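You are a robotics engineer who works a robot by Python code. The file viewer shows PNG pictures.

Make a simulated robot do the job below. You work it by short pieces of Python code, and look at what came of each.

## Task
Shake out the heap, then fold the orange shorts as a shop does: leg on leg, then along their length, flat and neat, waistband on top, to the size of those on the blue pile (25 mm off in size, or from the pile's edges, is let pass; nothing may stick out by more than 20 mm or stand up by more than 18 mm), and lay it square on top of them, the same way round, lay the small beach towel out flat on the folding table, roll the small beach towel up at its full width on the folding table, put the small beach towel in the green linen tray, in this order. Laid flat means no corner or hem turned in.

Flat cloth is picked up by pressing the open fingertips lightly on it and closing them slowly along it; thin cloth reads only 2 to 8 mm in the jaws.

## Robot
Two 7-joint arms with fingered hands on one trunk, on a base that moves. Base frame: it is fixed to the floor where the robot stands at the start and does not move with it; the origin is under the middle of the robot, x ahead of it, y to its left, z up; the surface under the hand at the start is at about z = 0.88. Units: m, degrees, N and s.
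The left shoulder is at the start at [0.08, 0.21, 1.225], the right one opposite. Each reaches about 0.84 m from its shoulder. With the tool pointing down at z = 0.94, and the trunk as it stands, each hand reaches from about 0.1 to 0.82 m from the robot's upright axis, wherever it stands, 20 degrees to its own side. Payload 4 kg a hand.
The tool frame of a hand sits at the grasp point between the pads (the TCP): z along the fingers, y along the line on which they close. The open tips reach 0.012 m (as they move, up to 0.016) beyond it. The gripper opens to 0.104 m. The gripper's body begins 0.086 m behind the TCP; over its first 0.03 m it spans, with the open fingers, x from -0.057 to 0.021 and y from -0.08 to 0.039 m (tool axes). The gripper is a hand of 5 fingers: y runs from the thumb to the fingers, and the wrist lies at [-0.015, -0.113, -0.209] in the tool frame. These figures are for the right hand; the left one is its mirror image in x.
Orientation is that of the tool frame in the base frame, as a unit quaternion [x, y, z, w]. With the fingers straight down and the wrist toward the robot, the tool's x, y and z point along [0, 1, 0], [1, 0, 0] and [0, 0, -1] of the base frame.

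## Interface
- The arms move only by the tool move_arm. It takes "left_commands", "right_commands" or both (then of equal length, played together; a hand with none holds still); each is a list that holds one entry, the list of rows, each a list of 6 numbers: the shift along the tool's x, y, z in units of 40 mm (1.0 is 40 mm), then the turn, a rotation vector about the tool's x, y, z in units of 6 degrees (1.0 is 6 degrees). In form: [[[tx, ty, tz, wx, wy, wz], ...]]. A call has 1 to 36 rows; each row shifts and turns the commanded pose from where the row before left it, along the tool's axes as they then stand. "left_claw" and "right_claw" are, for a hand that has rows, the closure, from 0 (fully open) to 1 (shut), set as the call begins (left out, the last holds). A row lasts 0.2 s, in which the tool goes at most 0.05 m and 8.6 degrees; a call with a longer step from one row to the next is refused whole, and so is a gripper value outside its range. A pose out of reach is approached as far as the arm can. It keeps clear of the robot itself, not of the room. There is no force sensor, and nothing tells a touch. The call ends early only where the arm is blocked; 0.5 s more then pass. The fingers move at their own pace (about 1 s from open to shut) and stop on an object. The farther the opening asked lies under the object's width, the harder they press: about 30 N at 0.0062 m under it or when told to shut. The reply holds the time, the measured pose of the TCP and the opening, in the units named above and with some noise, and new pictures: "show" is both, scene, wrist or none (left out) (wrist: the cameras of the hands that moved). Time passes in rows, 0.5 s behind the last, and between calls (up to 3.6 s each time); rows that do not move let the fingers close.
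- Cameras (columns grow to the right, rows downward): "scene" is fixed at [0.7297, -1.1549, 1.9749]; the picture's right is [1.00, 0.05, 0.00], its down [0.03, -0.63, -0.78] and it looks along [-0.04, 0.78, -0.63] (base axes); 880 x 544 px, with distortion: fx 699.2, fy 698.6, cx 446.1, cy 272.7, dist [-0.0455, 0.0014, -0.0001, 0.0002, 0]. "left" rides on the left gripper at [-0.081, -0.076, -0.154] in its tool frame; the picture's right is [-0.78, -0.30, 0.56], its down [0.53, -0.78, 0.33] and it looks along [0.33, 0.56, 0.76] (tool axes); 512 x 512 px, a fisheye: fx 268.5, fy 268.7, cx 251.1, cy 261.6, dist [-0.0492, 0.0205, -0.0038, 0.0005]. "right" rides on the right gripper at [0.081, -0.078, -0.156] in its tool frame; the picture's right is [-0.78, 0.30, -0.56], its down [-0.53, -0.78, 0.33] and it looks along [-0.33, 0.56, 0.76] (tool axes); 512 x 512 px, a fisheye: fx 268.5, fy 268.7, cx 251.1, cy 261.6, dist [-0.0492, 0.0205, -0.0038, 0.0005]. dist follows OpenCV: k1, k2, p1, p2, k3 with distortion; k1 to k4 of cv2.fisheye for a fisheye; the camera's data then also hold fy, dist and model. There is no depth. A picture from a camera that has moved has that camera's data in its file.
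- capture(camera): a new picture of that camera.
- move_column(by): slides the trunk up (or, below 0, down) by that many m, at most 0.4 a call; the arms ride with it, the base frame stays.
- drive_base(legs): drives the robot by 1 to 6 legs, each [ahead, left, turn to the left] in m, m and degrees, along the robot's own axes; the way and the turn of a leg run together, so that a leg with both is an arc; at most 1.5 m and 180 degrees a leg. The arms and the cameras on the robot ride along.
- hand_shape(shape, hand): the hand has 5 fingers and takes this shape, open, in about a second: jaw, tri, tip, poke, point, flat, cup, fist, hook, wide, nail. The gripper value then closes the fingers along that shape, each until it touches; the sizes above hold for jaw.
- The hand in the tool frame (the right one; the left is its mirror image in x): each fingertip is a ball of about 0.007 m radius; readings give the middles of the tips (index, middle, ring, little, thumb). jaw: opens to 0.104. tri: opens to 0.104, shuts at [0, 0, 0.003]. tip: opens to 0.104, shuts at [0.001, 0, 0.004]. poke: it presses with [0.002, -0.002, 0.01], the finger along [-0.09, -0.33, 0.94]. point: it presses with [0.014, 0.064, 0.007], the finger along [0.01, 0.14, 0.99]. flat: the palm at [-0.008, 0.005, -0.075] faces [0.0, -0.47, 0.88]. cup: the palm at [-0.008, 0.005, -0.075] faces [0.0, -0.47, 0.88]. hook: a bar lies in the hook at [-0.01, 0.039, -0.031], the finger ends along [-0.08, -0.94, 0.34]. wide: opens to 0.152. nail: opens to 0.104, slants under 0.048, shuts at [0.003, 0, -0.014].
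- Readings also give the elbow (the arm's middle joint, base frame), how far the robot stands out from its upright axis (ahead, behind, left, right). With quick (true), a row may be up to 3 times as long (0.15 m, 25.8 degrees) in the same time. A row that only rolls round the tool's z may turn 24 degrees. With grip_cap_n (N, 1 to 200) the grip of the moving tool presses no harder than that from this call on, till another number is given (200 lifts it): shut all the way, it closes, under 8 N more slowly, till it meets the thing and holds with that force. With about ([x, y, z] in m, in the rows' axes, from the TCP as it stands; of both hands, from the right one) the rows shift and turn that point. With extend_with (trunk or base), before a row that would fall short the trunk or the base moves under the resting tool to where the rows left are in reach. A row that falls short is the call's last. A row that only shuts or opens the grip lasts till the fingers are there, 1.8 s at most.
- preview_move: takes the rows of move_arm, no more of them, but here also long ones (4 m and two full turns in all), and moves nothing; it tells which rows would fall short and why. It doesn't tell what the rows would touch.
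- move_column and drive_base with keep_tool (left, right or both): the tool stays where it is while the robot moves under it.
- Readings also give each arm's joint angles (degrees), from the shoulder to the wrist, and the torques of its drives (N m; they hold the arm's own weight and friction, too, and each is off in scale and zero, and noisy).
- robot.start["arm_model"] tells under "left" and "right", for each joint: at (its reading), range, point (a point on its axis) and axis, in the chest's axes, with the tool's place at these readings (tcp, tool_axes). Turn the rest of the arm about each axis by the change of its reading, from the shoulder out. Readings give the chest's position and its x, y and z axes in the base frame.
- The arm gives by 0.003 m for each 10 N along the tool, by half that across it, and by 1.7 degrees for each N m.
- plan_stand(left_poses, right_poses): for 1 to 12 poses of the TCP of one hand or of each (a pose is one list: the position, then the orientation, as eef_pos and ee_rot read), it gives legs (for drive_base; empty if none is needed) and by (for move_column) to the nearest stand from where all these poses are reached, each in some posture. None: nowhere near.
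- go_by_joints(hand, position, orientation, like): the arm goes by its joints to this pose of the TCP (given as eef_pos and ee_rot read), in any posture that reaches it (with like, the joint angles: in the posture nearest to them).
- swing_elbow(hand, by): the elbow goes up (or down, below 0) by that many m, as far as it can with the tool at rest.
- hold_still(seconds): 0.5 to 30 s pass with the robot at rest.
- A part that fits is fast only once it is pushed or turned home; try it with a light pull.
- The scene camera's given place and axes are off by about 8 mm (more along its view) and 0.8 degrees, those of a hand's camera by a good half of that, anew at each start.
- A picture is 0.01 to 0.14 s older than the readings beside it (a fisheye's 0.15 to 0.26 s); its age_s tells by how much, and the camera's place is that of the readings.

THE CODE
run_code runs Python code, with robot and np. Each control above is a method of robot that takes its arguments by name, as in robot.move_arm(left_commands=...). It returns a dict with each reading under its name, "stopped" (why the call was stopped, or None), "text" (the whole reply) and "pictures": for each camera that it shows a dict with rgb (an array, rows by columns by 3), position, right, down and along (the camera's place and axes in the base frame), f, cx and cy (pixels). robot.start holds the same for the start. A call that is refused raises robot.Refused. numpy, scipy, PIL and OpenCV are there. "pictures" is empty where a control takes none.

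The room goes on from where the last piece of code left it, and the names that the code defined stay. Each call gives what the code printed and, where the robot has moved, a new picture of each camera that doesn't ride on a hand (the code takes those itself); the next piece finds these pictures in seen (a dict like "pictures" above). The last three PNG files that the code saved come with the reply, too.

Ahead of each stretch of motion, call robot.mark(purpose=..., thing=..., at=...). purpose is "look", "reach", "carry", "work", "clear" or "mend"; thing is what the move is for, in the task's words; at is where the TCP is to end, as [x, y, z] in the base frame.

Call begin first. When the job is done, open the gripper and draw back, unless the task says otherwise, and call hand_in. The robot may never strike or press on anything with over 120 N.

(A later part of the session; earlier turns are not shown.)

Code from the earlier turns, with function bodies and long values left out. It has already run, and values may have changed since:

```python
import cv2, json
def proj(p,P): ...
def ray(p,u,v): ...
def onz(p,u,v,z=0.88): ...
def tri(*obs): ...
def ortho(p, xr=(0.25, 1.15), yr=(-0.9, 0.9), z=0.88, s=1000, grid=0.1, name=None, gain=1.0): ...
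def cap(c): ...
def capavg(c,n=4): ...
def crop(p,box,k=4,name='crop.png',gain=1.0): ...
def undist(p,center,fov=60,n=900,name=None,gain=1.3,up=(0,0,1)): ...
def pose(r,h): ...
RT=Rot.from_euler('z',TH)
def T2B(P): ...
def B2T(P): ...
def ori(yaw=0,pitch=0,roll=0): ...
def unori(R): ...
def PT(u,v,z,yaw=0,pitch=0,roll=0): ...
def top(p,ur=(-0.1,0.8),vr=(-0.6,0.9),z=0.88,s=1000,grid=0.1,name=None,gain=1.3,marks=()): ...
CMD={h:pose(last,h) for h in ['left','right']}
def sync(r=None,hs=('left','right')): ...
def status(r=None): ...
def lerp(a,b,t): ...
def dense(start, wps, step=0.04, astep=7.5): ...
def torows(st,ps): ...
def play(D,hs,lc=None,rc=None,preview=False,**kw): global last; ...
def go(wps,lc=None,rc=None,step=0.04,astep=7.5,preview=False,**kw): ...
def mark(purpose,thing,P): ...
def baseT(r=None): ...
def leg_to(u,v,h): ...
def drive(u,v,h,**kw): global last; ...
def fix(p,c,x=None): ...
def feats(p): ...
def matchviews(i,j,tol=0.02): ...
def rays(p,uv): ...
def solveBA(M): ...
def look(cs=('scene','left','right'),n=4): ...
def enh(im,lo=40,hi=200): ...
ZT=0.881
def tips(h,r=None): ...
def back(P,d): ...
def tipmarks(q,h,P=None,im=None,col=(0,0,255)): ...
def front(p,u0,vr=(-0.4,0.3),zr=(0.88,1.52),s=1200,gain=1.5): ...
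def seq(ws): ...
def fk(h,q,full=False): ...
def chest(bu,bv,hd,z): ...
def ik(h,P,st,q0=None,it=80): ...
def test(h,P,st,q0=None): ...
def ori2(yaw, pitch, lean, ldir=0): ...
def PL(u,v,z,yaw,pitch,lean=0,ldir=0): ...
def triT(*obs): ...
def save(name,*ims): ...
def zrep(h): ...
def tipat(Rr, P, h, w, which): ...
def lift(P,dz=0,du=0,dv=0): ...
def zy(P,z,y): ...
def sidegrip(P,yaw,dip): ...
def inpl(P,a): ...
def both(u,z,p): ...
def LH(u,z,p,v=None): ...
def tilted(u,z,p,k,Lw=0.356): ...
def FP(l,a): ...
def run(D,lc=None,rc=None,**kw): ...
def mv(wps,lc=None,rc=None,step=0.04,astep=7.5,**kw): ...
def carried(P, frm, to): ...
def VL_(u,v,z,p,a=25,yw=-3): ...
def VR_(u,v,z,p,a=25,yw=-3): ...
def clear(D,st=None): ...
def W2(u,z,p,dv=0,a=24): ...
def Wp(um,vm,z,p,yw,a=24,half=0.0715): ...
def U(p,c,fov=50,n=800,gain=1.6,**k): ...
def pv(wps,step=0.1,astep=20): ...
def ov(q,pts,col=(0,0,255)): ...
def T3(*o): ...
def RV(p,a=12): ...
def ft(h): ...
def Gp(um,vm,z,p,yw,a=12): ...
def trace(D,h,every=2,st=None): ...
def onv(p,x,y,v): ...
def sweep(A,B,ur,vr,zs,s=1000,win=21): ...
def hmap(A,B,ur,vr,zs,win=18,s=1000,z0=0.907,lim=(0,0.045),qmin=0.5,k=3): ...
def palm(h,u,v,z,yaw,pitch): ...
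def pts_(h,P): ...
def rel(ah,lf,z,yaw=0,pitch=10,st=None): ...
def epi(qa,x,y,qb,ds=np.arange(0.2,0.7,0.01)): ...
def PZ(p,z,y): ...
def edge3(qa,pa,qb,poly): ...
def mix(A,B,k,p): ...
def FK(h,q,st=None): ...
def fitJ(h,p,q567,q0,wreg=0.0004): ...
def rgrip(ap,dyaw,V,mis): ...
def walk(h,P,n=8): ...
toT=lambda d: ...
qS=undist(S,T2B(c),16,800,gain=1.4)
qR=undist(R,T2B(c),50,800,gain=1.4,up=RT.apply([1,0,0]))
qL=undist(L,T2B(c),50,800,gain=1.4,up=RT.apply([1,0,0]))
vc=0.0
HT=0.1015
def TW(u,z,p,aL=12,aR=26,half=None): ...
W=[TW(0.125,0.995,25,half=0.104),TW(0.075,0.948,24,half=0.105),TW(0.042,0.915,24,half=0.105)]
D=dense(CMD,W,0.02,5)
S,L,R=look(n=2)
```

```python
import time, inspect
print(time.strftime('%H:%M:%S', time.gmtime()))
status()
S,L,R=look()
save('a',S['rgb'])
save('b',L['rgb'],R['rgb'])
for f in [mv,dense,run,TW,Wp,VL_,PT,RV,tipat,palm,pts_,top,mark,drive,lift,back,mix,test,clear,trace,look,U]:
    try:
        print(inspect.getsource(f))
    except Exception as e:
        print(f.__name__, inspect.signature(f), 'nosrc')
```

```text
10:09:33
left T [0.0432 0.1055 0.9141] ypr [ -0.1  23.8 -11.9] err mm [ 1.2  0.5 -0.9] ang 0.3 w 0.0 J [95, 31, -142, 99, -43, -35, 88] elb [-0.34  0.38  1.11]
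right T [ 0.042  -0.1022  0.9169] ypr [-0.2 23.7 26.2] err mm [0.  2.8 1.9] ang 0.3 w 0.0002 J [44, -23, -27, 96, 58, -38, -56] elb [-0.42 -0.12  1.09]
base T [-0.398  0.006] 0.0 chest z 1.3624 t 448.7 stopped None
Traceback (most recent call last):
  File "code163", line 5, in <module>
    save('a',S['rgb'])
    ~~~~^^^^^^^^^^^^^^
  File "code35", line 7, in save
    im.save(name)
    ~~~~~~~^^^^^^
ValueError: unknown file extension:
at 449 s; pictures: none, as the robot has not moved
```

```python
save('a.png',S['rgb'])
save('b.png',L['rgb'],R['rgb'])
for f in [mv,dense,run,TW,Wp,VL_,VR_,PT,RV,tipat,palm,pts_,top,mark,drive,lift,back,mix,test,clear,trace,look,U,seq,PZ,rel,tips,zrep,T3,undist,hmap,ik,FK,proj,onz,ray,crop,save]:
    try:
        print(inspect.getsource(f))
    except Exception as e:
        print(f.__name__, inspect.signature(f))
```

```text
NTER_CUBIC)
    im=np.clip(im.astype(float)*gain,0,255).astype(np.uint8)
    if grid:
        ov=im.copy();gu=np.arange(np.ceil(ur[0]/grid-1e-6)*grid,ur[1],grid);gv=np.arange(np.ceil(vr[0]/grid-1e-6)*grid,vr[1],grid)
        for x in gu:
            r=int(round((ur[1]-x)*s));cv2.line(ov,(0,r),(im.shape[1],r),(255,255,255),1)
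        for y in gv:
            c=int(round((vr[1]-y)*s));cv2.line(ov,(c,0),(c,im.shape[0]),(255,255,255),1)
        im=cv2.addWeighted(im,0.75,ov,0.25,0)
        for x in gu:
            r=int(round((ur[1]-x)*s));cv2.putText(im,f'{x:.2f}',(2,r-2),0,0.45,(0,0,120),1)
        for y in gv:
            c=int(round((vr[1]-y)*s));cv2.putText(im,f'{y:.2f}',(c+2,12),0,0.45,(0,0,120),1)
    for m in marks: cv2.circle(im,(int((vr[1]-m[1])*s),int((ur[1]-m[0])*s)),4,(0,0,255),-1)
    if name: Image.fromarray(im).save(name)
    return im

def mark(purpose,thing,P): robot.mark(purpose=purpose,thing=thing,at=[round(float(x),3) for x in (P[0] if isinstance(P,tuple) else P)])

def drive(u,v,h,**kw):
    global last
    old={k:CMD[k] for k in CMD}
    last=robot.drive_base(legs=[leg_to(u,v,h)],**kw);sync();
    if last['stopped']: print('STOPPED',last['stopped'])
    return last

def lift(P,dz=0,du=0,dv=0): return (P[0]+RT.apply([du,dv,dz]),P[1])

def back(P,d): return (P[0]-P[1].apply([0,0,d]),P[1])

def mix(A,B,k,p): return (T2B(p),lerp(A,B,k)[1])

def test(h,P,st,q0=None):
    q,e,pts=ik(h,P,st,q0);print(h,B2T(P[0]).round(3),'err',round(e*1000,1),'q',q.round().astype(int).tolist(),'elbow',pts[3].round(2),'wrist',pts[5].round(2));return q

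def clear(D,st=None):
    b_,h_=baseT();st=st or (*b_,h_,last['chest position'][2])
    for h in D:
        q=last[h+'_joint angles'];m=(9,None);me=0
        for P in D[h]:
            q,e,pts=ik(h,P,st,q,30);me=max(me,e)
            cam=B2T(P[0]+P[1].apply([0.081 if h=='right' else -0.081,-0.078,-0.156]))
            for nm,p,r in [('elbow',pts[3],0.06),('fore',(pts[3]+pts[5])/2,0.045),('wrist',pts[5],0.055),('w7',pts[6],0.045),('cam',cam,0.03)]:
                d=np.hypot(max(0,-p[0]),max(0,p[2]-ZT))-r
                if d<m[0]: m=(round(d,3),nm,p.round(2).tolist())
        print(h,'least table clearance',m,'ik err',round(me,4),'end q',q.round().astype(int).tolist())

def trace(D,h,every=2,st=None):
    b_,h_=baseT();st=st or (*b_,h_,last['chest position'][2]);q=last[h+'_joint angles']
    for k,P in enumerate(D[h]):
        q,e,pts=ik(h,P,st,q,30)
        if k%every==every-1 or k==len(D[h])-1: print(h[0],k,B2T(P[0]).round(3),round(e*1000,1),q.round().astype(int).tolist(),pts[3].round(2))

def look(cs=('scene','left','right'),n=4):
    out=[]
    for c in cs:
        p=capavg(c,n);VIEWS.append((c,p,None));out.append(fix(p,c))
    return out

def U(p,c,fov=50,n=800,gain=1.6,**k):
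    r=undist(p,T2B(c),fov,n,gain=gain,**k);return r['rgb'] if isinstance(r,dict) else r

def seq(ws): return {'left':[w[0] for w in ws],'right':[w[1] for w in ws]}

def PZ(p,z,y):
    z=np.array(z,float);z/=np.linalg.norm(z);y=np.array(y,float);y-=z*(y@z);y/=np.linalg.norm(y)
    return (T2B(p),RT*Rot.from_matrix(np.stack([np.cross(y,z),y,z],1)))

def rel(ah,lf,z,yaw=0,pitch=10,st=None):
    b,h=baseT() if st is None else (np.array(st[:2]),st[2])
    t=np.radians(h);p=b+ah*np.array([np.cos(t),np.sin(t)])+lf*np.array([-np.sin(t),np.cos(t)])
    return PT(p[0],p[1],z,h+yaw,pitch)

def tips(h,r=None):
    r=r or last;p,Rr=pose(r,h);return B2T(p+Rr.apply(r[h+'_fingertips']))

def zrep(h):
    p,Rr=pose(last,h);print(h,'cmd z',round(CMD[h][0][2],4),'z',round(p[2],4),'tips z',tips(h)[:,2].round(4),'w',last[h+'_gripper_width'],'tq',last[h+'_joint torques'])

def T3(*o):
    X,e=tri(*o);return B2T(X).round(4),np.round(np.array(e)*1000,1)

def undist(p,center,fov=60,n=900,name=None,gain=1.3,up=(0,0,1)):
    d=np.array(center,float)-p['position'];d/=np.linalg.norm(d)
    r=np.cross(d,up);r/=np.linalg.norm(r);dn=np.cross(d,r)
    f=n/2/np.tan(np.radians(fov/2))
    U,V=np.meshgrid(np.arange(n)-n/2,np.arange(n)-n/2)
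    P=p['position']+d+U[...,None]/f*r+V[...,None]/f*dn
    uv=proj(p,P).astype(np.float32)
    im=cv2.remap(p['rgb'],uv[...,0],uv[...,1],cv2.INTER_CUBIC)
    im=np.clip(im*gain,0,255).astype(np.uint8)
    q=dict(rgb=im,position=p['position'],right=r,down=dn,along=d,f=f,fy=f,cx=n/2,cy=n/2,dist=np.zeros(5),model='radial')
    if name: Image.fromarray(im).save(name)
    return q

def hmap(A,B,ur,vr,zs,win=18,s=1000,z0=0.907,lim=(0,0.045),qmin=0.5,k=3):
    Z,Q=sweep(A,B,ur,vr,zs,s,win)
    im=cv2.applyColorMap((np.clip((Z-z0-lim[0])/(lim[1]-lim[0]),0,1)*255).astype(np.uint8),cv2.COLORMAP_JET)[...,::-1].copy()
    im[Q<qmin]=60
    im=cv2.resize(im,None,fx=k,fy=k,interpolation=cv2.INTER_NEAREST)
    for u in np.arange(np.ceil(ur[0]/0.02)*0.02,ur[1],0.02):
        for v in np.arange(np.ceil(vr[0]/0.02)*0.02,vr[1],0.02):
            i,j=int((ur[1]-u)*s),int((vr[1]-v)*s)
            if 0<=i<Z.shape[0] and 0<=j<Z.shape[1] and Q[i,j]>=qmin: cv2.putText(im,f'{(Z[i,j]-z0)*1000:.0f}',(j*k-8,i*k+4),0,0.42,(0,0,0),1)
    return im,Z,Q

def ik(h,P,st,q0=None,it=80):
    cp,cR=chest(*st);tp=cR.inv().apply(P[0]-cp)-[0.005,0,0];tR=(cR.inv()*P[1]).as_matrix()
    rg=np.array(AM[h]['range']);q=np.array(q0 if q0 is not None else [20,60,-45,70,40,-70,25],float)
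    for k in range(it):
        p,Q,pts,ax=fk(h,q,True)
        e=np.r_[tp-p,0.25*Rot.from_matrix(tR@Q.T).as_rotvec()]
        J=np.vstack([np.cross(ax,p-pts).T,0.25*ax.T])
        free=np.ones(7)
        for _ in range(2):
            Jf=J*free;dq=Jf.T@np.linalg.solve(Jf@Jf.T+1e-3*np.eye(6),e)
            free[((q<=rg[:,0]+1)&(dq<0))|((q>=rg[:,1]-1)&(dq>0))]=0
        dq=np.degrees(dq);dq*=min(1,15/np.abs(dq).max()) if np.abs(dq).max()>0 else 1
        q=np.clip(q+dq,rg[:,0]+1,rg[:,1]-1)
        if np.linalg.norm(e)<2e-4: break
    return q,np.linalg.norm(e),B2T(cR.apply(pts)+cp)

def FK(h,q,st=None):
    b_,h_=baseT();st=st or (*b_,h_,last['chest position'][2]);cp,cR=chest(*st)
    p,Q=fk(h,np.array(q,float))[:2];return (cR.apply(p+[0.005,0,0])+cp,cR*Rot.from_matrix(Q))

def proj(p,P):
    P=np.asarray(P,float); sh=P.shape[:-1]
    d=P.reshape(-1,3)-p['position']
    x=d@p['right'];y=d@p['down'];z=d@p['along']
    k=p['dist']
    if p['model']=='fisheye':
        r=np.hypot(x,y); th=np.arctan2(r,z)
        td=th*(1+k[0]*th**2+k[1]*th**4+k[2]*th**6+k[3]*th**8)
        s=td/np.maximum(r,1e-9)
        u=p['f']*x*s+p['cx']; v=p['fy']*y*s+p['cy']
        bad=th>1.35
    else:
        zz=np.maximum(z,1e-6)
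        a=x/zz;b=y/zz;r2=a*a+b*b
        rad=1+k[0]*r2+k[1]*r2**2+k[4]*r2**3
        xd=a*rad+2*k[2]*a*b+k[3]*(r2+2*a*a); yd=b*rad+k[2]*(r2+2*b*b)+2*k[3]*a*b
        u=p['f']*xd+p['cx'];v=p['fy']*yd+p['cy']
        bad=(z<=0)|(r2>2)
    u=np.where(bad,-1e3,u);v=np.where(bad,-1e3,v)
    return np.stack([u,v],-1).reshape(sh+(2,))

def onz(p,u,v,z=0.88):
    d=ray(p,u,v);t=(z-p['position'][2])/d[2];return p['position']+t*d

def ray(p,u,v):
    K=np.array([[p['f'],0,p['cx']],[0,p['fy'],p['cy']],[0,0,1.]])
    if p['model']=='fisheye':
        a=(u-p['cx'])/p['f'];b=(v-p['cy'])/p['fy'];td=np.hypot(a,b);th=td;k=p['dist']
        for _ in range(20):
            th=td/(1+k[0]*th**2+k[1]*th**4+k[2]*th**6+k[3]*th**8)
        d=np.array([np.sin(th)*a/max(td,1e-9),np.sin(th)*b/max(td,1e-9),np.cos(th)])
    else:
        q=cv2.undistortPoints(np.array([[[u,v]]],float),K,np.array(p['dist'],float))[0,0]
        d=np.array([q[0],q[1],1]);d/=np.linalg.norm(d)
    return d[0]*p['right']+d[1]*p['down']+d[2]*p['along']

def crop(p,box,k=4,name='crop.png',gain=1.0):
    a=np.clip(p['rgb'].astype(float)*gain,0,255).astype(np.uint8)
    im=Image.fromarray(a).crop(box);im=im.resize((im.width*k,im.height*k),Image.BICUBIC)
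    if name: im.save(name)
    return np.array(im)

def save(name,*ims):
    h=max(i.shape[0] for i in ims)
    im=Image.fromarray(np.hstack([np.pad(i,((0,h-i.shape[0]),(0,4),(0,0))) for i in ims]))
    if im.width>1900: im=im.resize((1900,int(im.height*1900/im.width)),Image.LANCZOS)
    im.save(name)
at 449 s; pictures: a.png, b.png
```

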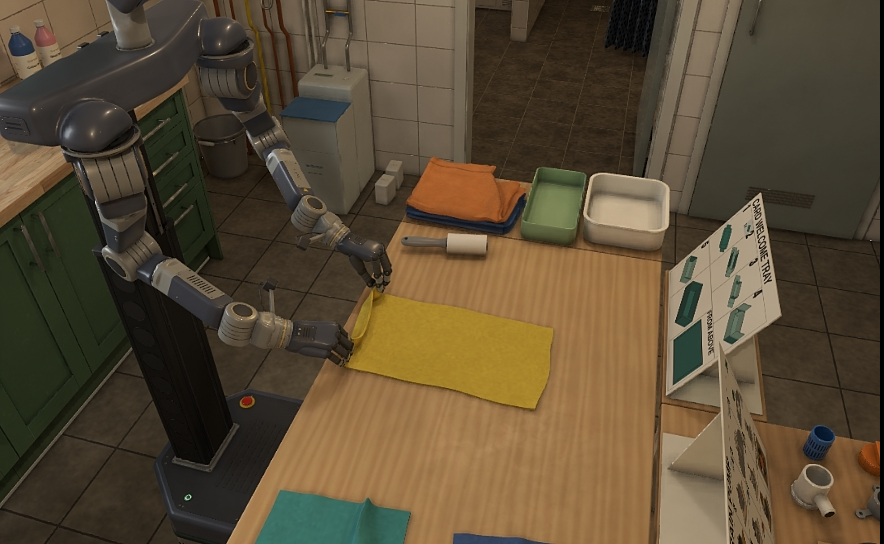

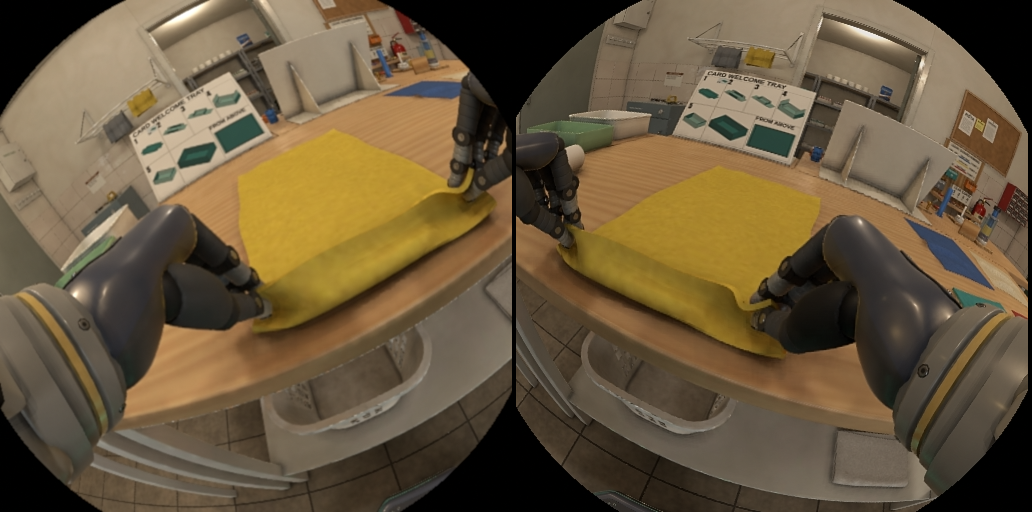

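```python
a=U(S,(0.05,0.0,0.9),fov=14,n=800,gain=1.5)
b=U(L,(0.03,0.0,0.9),fov=70,n=800,gain=1.5)
c=U(R,(0.03,0.0,0.9),fov=70,n=800,gain=1.5)
save('a.png',a)
save('b.png',b,c)
t=top(S,(-0.06,0.56),(-0.22,0.22),0.886,1400,0.05,gain=1.4)
save('c.png',t)
print(tips('left').round(4),tips('right').round(4))
```

```text
[[0.0502 0.0987 0.9132]
 [0.0488 0.1149 0.9094]
 [0.0455 0.1328 0.9085]
 [0.043  0.15   0.9167]
 [0.0379 0.1021 0.9071]] [[ 0.0476 -0.0951  0.9175]
 [ 0.0464 -0.1106  0.9082]
 [ 0.0463 -0.1268  0.9039]
 [ 0.0461 -0.146   0.9105]
 [ 0.0358 -0.1005  0.9114]]
at 449 s; pictures: a.png, b.png, c.png
```

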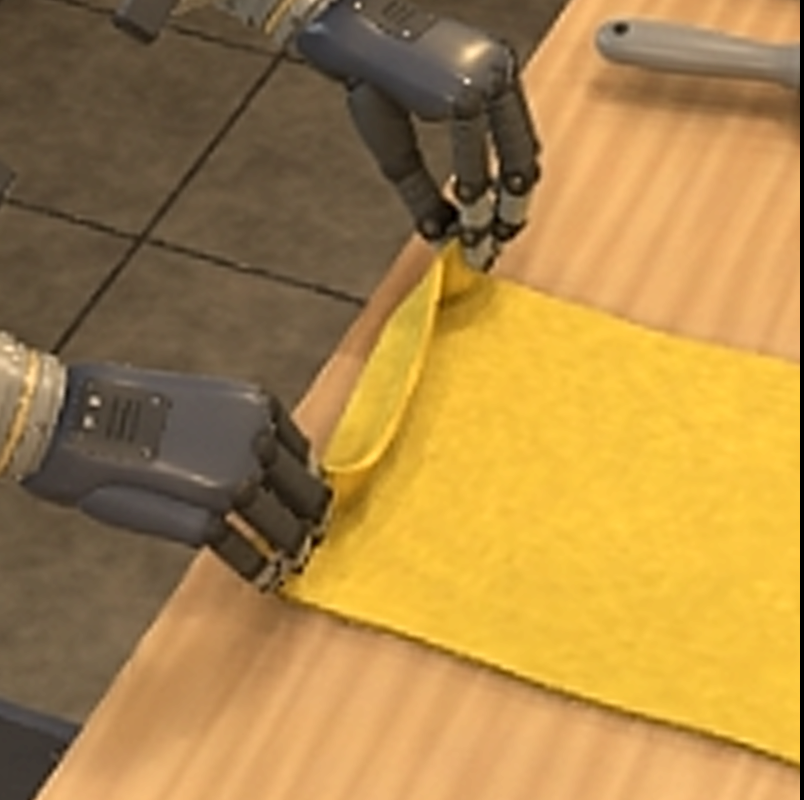

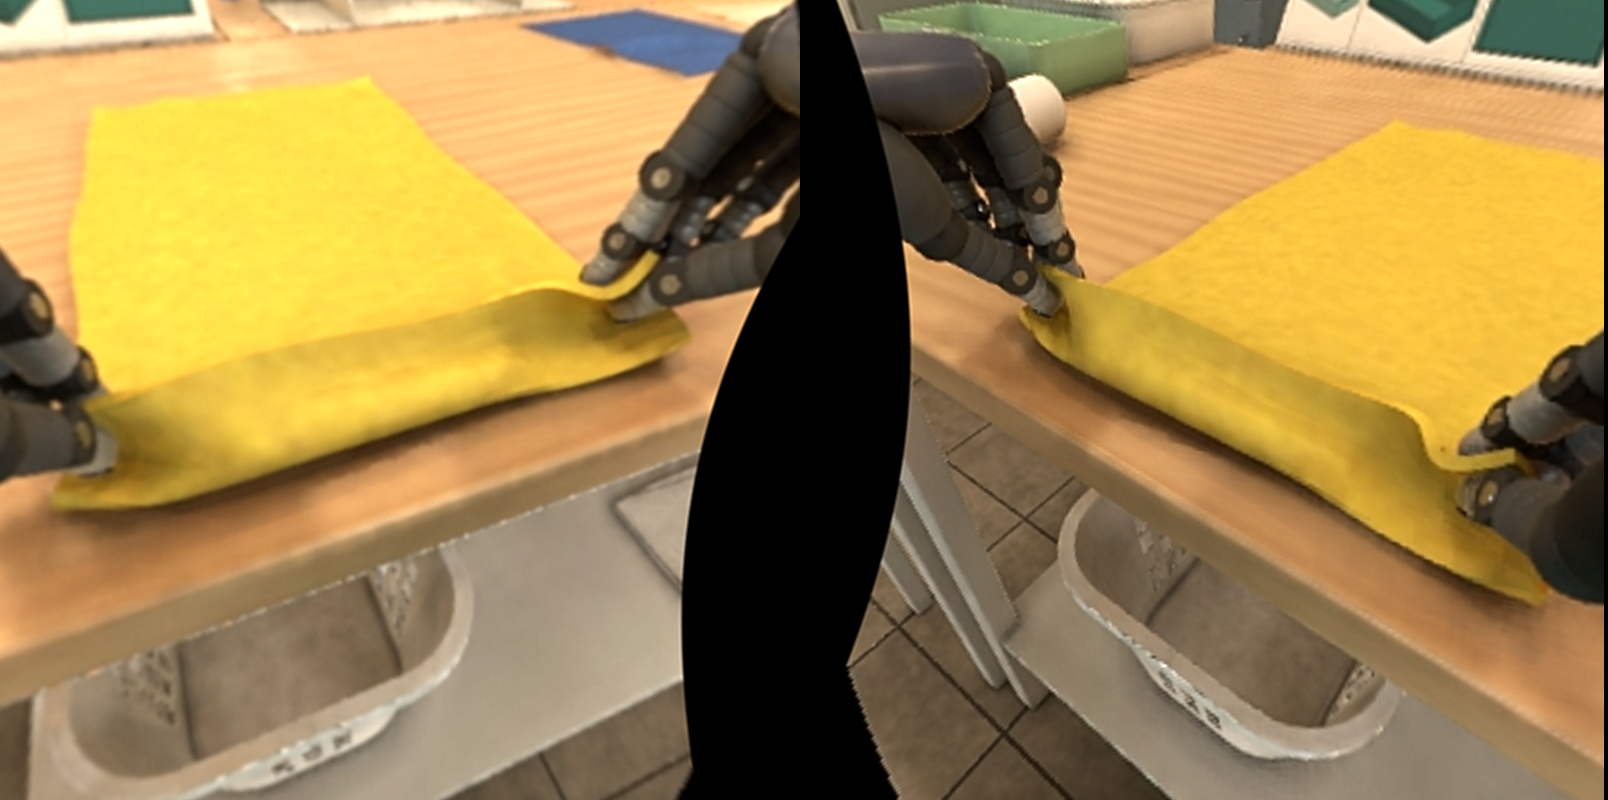

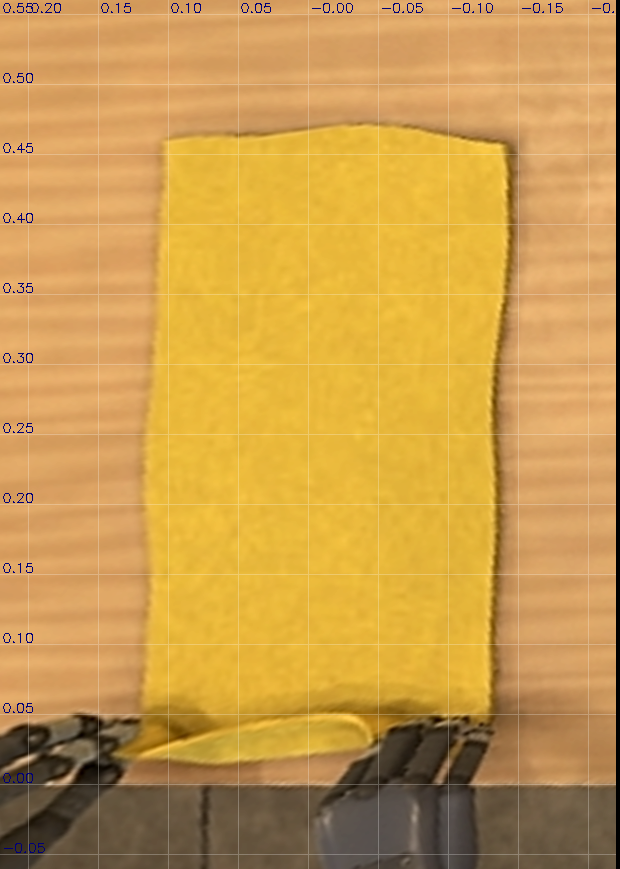

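```python
def W2(u,z,p,a=12,half=0.08,vm=-0.012): return Wp(u,vm,z,p,0,a,half)
w0=(lift(CMD['left'],0.014,-0.004),lift(CMD['right'],0.014,-0.004),0.004)
w1=(lift(CMD['left'],0.06,-0.004),lift(CMD['right'],0.06,-0.004),0.02)
w2=TW(0.10,1.0,18,12,20,half=0.1)
w3=W2(0.33,0.995,0)
D=dense(CMD,[w0,w1,w2,w3],0.04,7.5)
print(len(D['left']))
trace(D,'left');trace(D,'right')
print(robot.preview_move(left_commands=[torows(CMD['left'],D['left'])],right_commands=[torows(CMD['right'],D['right'])])['text'][:600])
test('left',W2(0.38,0.893,0)[0],(-0.398,0.006,0,1.28));test('right',W2(0.38,0.893,0)[1],(-0.398,0.006,0,1.28))
```

```text
15
l 1 [0.04  0.105 0.922] 0.0 [95, 31, -142, 101, -42, -36, 87] [-0.35  0.38  1.11]
l 3 [0.038 0.105 0.929] 0.0 [95, 32, -142, 102, -41, -37, 86] [-0.35  0.39  1.12]
l 5 [0.038 0.105 0.96 ] 0.1 [93, 34, -140, 108, -35, -41, 81] [-0.34  0.39  1.12]
l 7 [0.069 0.102 0.988] 0.0 [82, 32, -124, 110, -18, -46, 67] [-0.31  0.39  1.11]
l 9 [0.138 0.095 0.999] 0.1 [53, 33, -91, 99, 3, -52, 54] [-0.24  0.36  1.11]
l 11 [0.215 0.084 0.998] 0.0 [32, 46, -76, 79, 19, -51, 52] [-0.15  0.35  1.15]
l 13 [0.292 0.073 0.996] 0.1 [16, 59, -70, 52, 38, -46, 43] [-0.08  0.3   1.2 ]
l 14 [0.33  0.068 0.995] 0.1 [6, 66, -66, 32, 50, -43, 31] [-0.06  0.26  1.23]
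r 1 [ 0.04  -0.105  0.922] 0.0 [44, -23, -26, 97, 58, -39, -56] [-0.42 -0.12  1.09]
r 3 [ 0.038 -0.105  0.929] 0.0 [44, -24, -26, 99, 57, -40, -55] [-0.43 -0.11  1.1 ]
r 5 [ 0.038 -0.105  0.96 ] 0.0 [45, -25, -27, 105, 51, -43, -47] [-0.43 -0.11  1.1 ]
r 7 [ 0.069 -0.102  0.988] 0.1 [49, -17, -39, 108, 32, -45, -25] [-0.4  -0.13  1.08]
r 9 [ 0.138 -0.099  0.999] 0.2 [48, 10, -59, 98, 15, -49, 15] [-0.31 -0.25  1.07]
r 11 [ 0.215 -0.096  0.998] 0.0 [31, 34, -56, 80, 21, -51, 31] [-0.19 -0.3   1.11]
r 13 [ 0.292 -0.093  0.996] 0.1 [17, 52, -52, 54, 33, -50, 29] [-0.11 -0.28  1.17]
r 14 [ 0.33  -0.092  0.995] 0.1 [8, 61, -50, 34, 40, -47, 23] [-0.07 -0.25  1.21]
every row is in reach
left fingertips at the last pose, as now bent (base frame): [[0.791, -0.011, 0.99], [0.792, 0.006, 0.988], [0.793, 0.023, 0.987], [0.797, 0.04, 0.997], [0.778, -0.006, 0.99]]
right fingertips at the last pose, as now bent (base frame): [[0.759, -0.153, 0.99], [0.752, -0.169, 0.987], [0.746, -0.185, 0.987], [0.745, -0.201, 0.997], [0.745, -0.156, 0.991]]
left [0.38  0.068 0.893] err 17.0 q [-8, 71, -41, 3, 46, -33, 11] elbow [-0.04  0.19  1.17] wrist [0.24 0.13 1.09]
right [ 0.38  -0.092  0.893] err 13.2 q [-4, 71, -40, 3, 49, -34, 5] elbow [-0.04 -0.2   1.17] wrist [ 0.25 -0.15  1.09]
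at 449 s; pictures: scene
```

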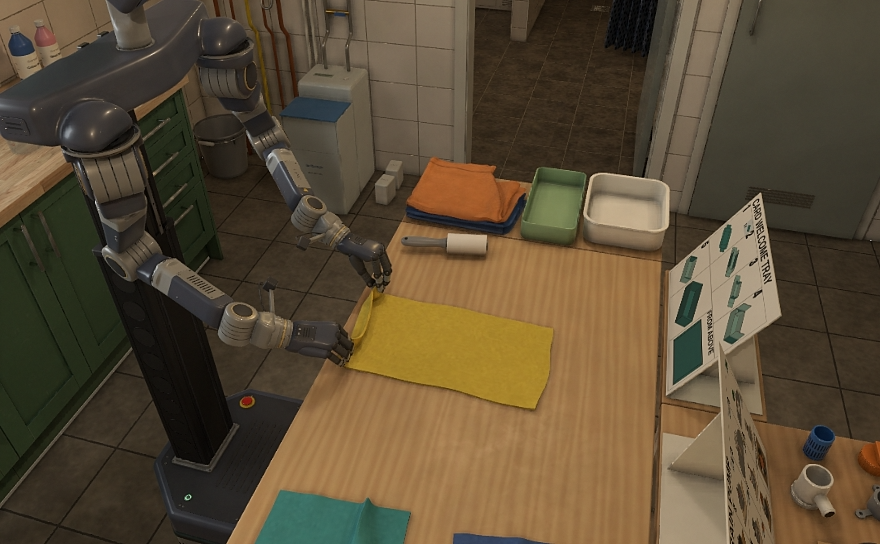

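```python
w3=W2(0.30,0.995,3)
mark('clear','small beach towel',w1[1])
mv([w0,w1],lc=0.35,rc=0.35)
mark('reach','small beach towel',w3[1])
mv([w2,w3])
status()
S,L,R=look()
t=top(S,(-0.06,0.56),(-0.22,0.22),0.886,1400,0.05,gain=1.4)
save('c.png',t,U(S,(0.05,0.0,0.9),fov=14,n=800,gain=1.5))
save('b.png',L['rgb'],R['rgb'])
print(tips('left').round(4),tips('right').round(4))
```

```text
left T [0.3004 0.0676 0.9938] ypr [  0.    3.1 -11.8] err mm [ 0.4 -0.4 -1.2] ang 0.2 w 0.0669 J [16, 64, -81, 50, 45, -42, 48] elb [-0.06  0.31  1.23]
right T [ 0.3001 -0.0922  0.9917] ypr [ 0.   3.  12.1] err mm [ 0.1 -0.2 -3.3] ang 0.1 w 0.0675 J [14, 52, -50, 52, 30, -50, 29] elb [-0.1  -0.28  1.17]
base T [-0.398  0.006] 0.0 chest z 1.3611 t 453.4 stopped None
[[0.3404 0.0608 0.9935]
 [0.3416 0.0779 0.9891]
 [0.3424 0.0946 0.9909]
 [0.3409 0.1116 0.9986]
 [0.2591 0.0667 0.9888]] [[ 0.3407 -0.0849  0.9912]
 [ 0.3408 -0.1017  0.9874]
 [ 0.3414 -0.1199  0.9881]
 [ 0.3429 -0.1373  0.9974]
 [ 0.2587 -0.0911  0.9869]]
at 453 s; pictures: scene, c.png, b.png
```

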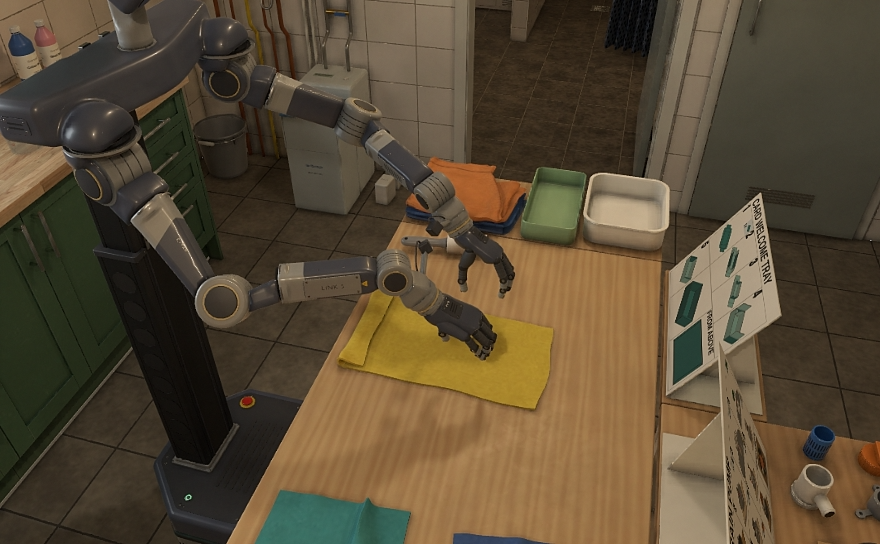

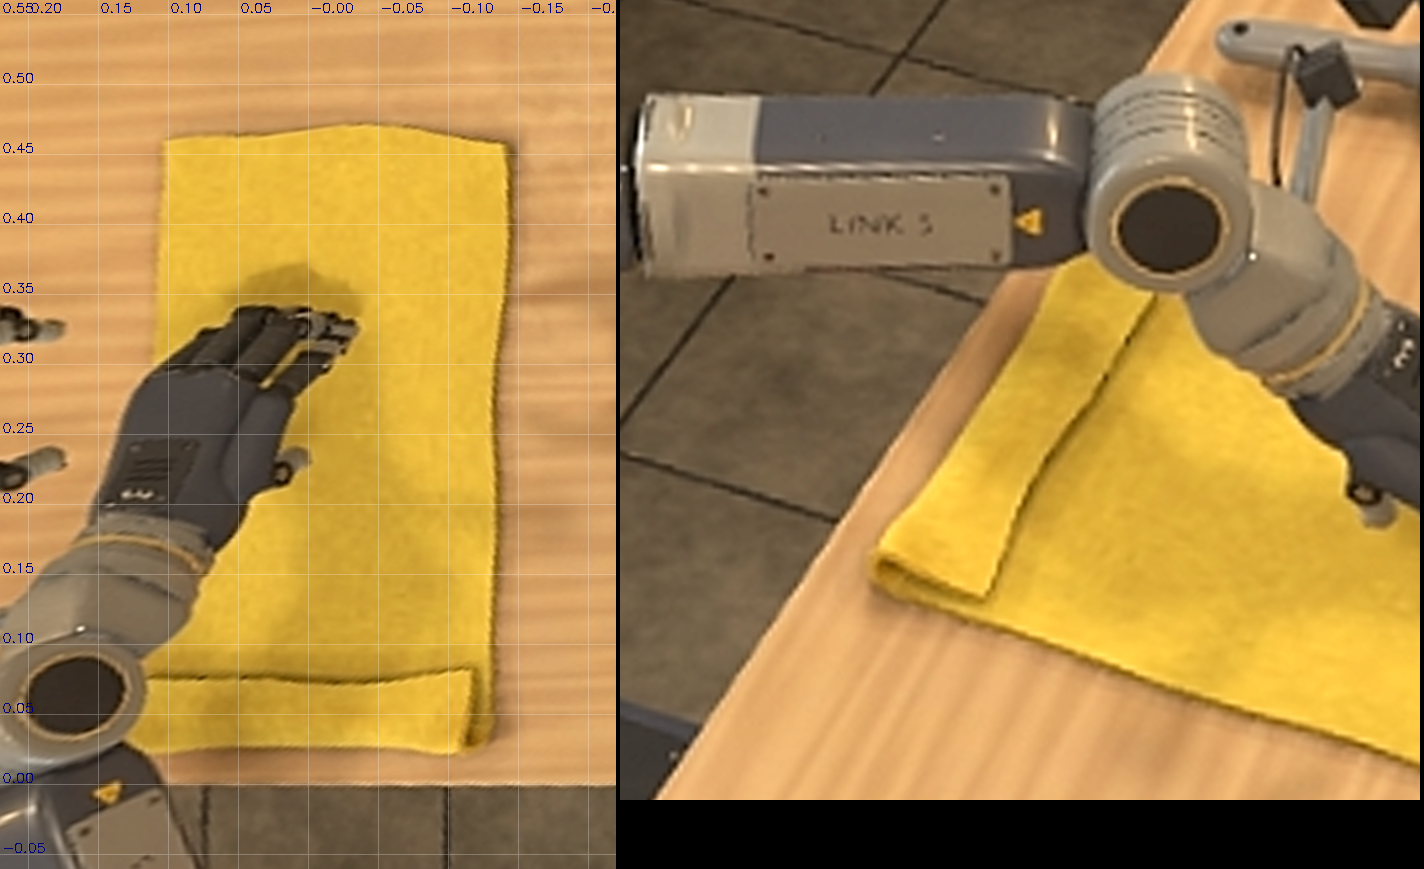

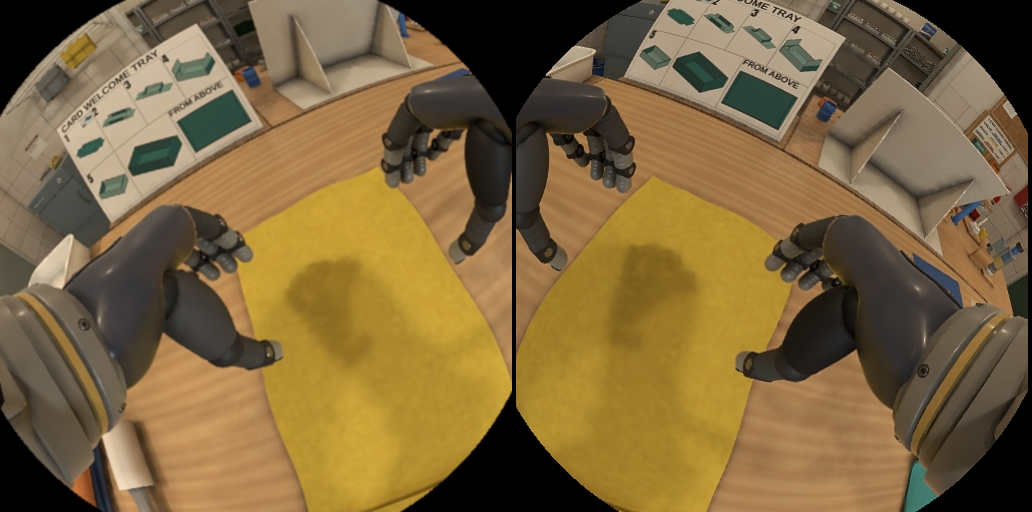

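```python
S,L,R=look(n=12)
def side(p,v,ur,zr,s=6000,gain=1.5,g=0.01):
    us=np.arange(ur[0],ur[1],1/s);zs=np.arange(zr[1],zr[0],-1/s)
    UU,ZZ=np.meshgrid(us,zs);P=T2B(np.stack([UU,np.full_like(UU,v),ZZ],-1).reshape(-1,3)).reshape(UU.shape+(3,))
    uv=proj(p,P).astype(np.float32);im=cv2.remap(p['rgb'],uv[...,0],uv[...,1],cv2.INTER_CUBIC)
    im=np.clip(im.astype(float)*gain,0,255).astype(np.uint8);ov=im.copy()
    for x in np.arange(np.ceil(ur[0]/g)*g,ur[1],g):
        c=int((x-ur[0])*s);cv2.line(ov,(c,0),(c,im.shape[0]),(255,255,255),1)
    for z in np.arange(0,zr[1]-ZT,g):
        r=int((zr[1]-ZT-z)*s);cv2.line(ov,(0,r),(im.shape[1],r),(255,255,255),1)
    im=cv2.addWeighted(im,0.8,ov,0.2,0)
    for x in np.arange(np.ceil(ur[0]/g/2)*g*2,ur[1],g*2): cv2.putText(im,f'{x:.2f}',(int((x-ur[0])*s)+2,12),0,0.45,(0,0,120),1)
    for z in np.arange(0,zr[1]-ZT,g): cv2.putText(im,f'{z*1000:.0f}',(2,int((zr[1]-ZT-z)*s)-2),0,0.45,(0,0,120),1)
    return im
save('a.png',side(S,-0.128,(-0.02,0.16),(0.865,0.94)))
save('b.png',U(L,(0.06,0.0,0.89),fov=60,n=700,up=RT.apply([1,0,0])),U(R,(0.06,0.0,0.89),fov=60,n=700,up=RT.apply([1,0,0])))
print(B2T(S['position']))
```

```text
[ 0.51344794 -1.07106025  1.98458662]
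at 453 s; pictures: a.png, b.png
```

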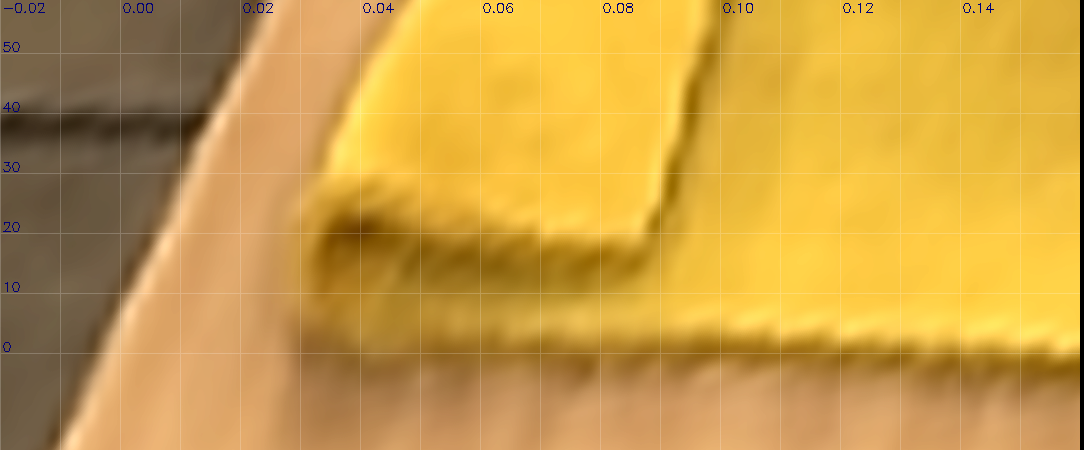

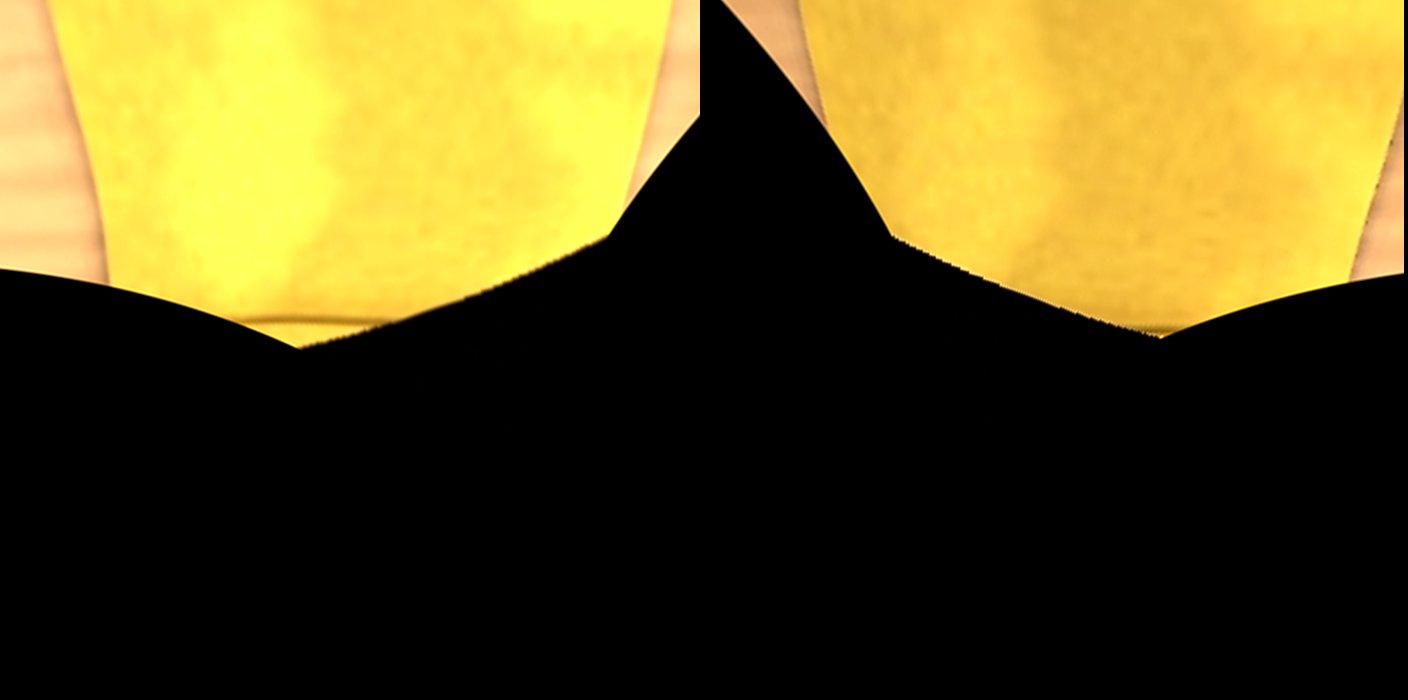

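```python
mark('reach','small beach towel',W2(0.295,0.895,3)[1])
last=robot.move_column(by=-0.088);sync()
status()
wa=W2(0.293,0.8945,3);wb=W2(0.353,0.8955,3)
D=dense(CMD,[(*wa,0.005),(*wb,0.008)])
trace(D,'left',4);trace(D,'right',4)
mv([(*wa,0.005)])
zrep('left');zrep('right')
```

```text
left T [0.3015 0.0678 0.9071] ypr [  0.    3.1 -11.8] err mm [0. 0. 0.] ang 0.0 w 0.0669 J [16, 65, -81, 50, 46, -42, 48] elb [-0.06  0.3   1.14]
right T [ 0.3004 -0.0913  0.9048] ypr [ 0.   3.  12.1] err mm [0. 0. 0.] ang 0.0 w 0.0675 J [14, 53, -51, 52, 30, -50, 30] elb [-0.1  -0.28  1.08]
base T [-0.398  0.006] 0.0 chest z 1.2735 t 455.1 stopped None
l 3 [0.293 0.068 0.894] 0.2 [16, 64, -82, 50, 45, -41, 49] [-0.07  0.31  1.14]
l 7 [0.323 0.068 0.895] 0.1 [10, 66, -79, 38, 52, -38, 40] [-0.06  0.28  1.15]
l 11 [0.353 0.068 0.896] 0.2 [1, 68, -74, 21, 62, -34, 27] [-0.05  0.24  1.16]
r 3 [ 0.293 -0.092  0.894] 0.1 [15, 51, -51, 52, 30, -49, 29] [-0.11 -0.28  1.08]
r 7 [ 0.323 -0.092  0.895] 0.2 [10, 56, -50, 40, 35, -44, 25] [-0.09 -0.26  1.1 ]
r 11 [ 0.353 -0.092  0.896] 0.2 [4, 63, -47, 24, 42, -39, 17] [-0.06 -0.23  1.13]
left cmd z 0.8945 z 0.8967 tips z [0.8964 0.892  0.8938 0.9015 0.8914] w 0.0657 tq [-1.02, 10.77, 2.64, 1.82, 0.02, 0.09, -0.35]
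right cmd z 0.8945 z 0.8968 tips z [0.8963 0.8925 0.8932 0.9025 0.8919] w 0.0667 tq [-0.82, 10.48, 2.05, 2.63, -0.17, 0.23, -0.07]
at 456 s; pictures: scene
```

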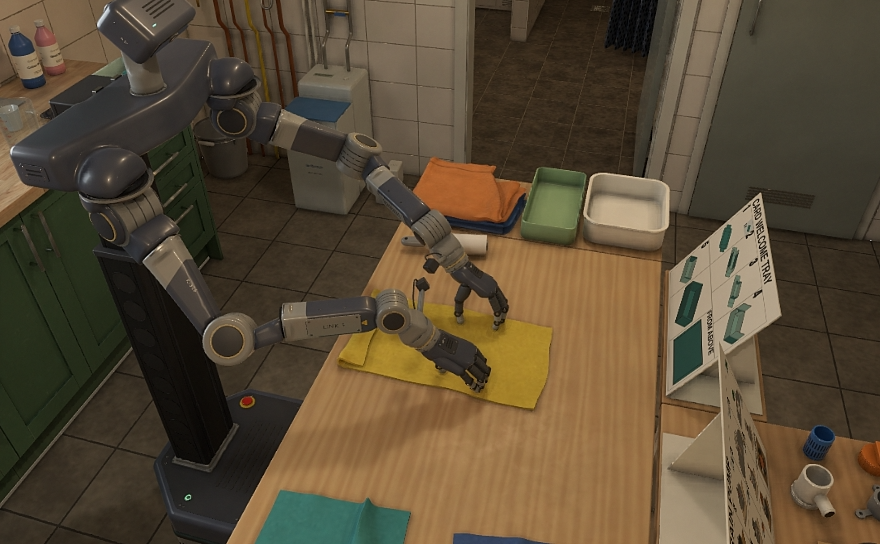

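```python
wb=W2(0.355,0.8945,3)
mark('work','small beach towel',wb[1])
mv([(*wb,0.008)])
zrep('left');zrep('right');status()
S,L,R=look()
t=top(S,(-0.06,0.58),(-0.22,0.22),0.886,1400,0.05,gain=1.4)
save('c.png',t,side(S,-0.128,(0.02,0.2),(0.865,0.94)))
save('b.png',L['rgb'],R['rgb'])
```

```text
left cmd z 0.8945 z 0.895 tips z [0.8935 0.8908 0.8906 0.8986 0.8925] w 0.035 tq [-0.42, 13.4, 1.75, 1.32, -0.06, 0.46, -0.28]
right cmd z 0.8945 z 0.8962 tips z [0.8944 0.8915 0.8915 0.8999 0.8921] w 0.0364 tq [0.52, 12.07, 0.79, 2.92, -0.3, 1.05, 0.05]
left T [0.3555 0.0681 0.895 ] ypr [  0.1   2.9 -12.3] err mm [0.5 0.1 0.5] ang 0.3 w 0.035 J [2, 68, -73, 22, 60, -34, 27] elb [-0.04  0.24  1.15]
right T [ 0.3533 -0.0922  0.8962] ypr [-0.   2.9 12.1] err mm [-1.7 -0.2  1.7] ang 0.2 w 0.0364 J [4, 63, -46, 25, 40, -40, 18] elb [-0.06 -0.24  1.12]
base T [-0.398  0.006] 0.0 chest z 1.2741 t 458.4 stopped None
at 458 s; pictures: scene, c.png, b.png
```

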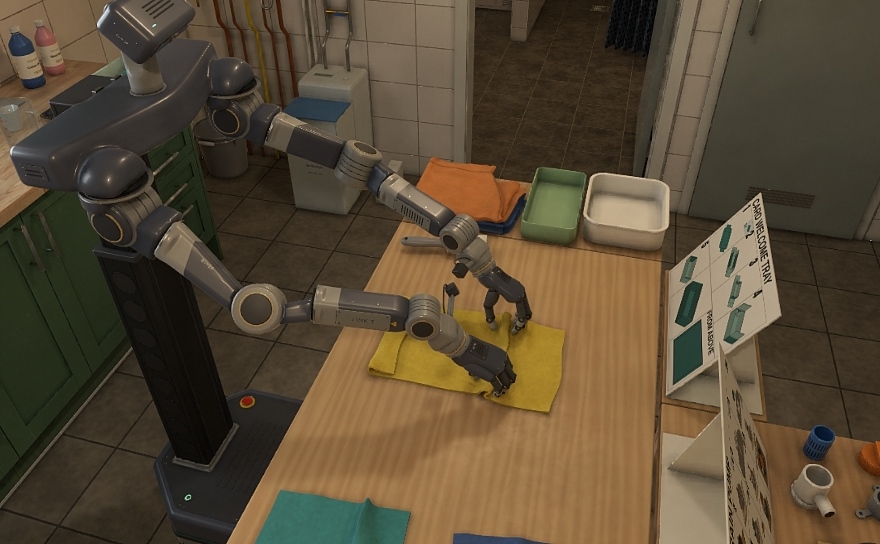

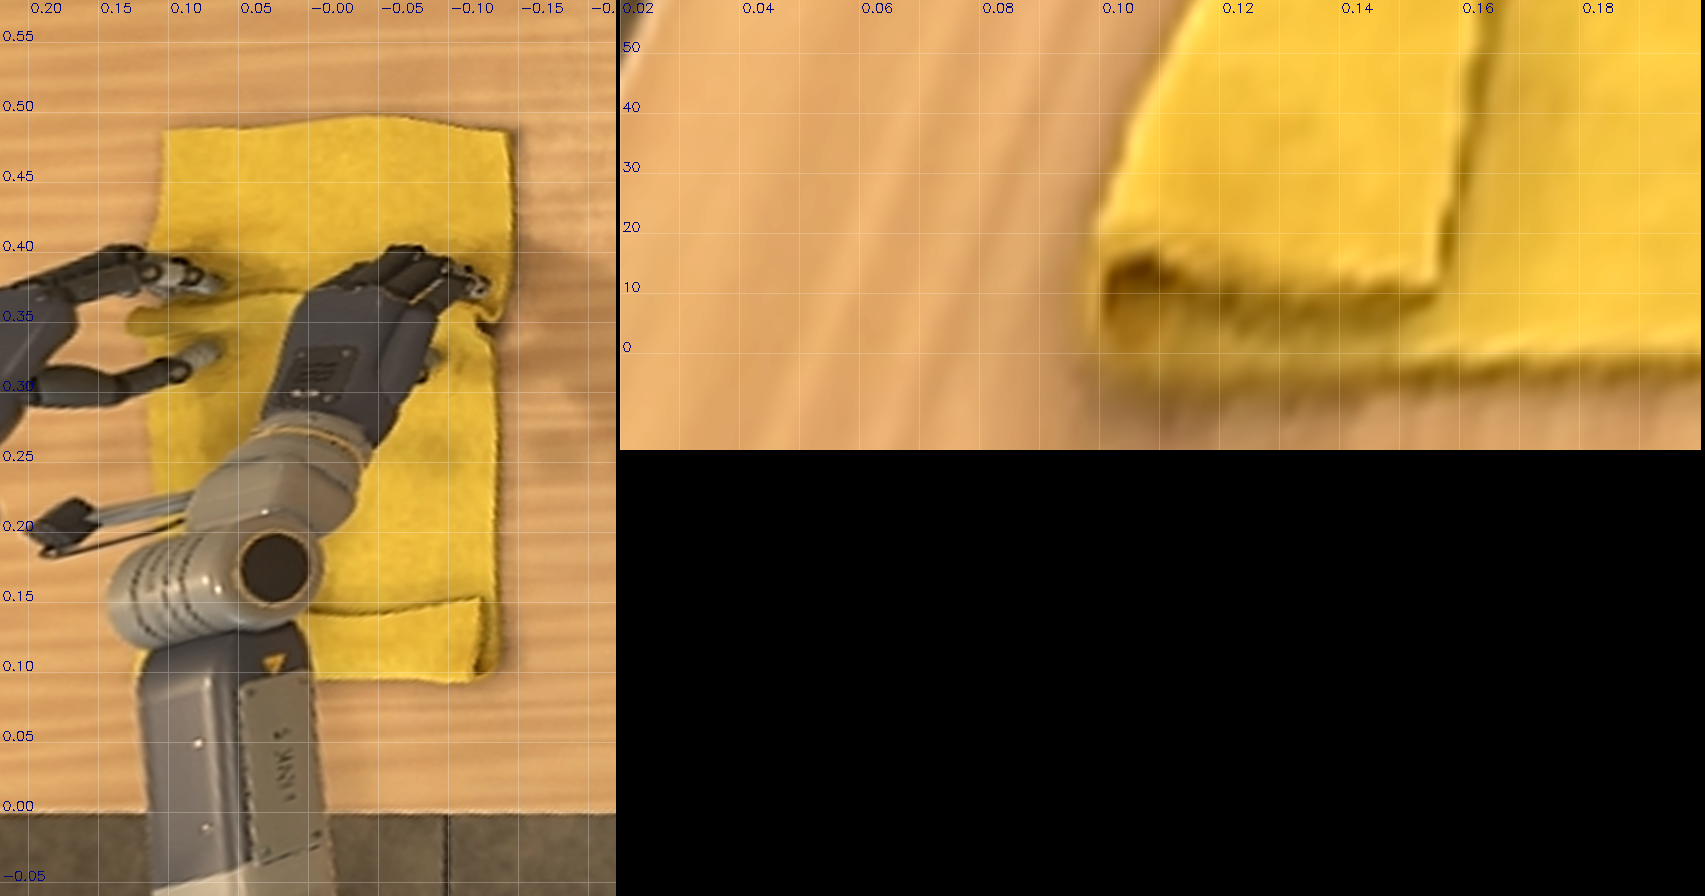

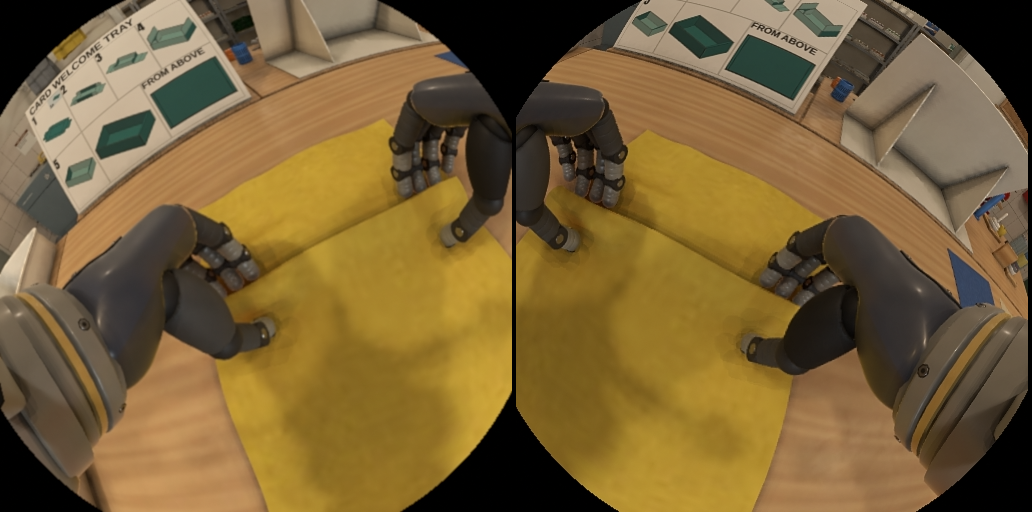

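```python
print(tips('left').round(4),tips('right').round(4))
wc=W2(0.358,0.8965,3)
mark('mend','small beach towel',wc[1])
mv([(*wc,0.001)],lc=0.15,rc=0.15)
zrep('left');zrep('right');print(tips('left').round(4),tips('right').round(4))
S,L,R=look()
t=top(S,(-0.06,0.58),(-0.22,0.22),0.886,1400,0.05,gain=1.4)
save('c.png',t)
save('b.png',L['rgb'],R['rgb'])
```

```text
[[0.3784 0.0624 0.8935]
 [0.3778 0.0777 0.8908]
 [0.3741 0.0941 0.8906]
 [0.3764 0.1127 0.8986]
 [0.3315 0.0666 0.8925]] [[ 0.3793 -0.0859  0.8944]
 [ 0.3773 -0.1019  0.8915]
 [ 0.3742 -0.1186  0.8915]
 [ 0.3754 -0.1364  0.8999]
 [ 0.3257 -0.0905  0.8921]]
left cmd z 0.8965 z 0.8962 tips z [0.8956 0.8923 0.8931 0.9031 0.8899] w 0.0825 tq [0.65, 14.19, 1.52, 2.45, -0.3, 0.81, -0.27]
right cmd z 0.8965 z 0.8964 tips z [0.8951 0.8932 0.8927 0.9023 0.8917] w 0.0782 tq [0.16, 13.11, 1.07, 3.82, -0.26, 0.85, 0.06]
[[0.4045 0.06   0.8956]
 [0.4076 0.0777 0.8923]
 [0.4023 0.0941 0.8931]
 [0.404  0.1117 0.9031]
 [0.3124 0.0654 0.8899]] [[ 0.404  -0.0854  0.8951]
 [ 0.4018 -0.1019  0.8932]
 [ 0.3984 -0.1182  0.8927]
 [ 0.3989 -0.1358  0.9023]
 [ 0.3118 -0.0911  0.8917]]
at 461 s; pictures: scene, c.png, b.png
```

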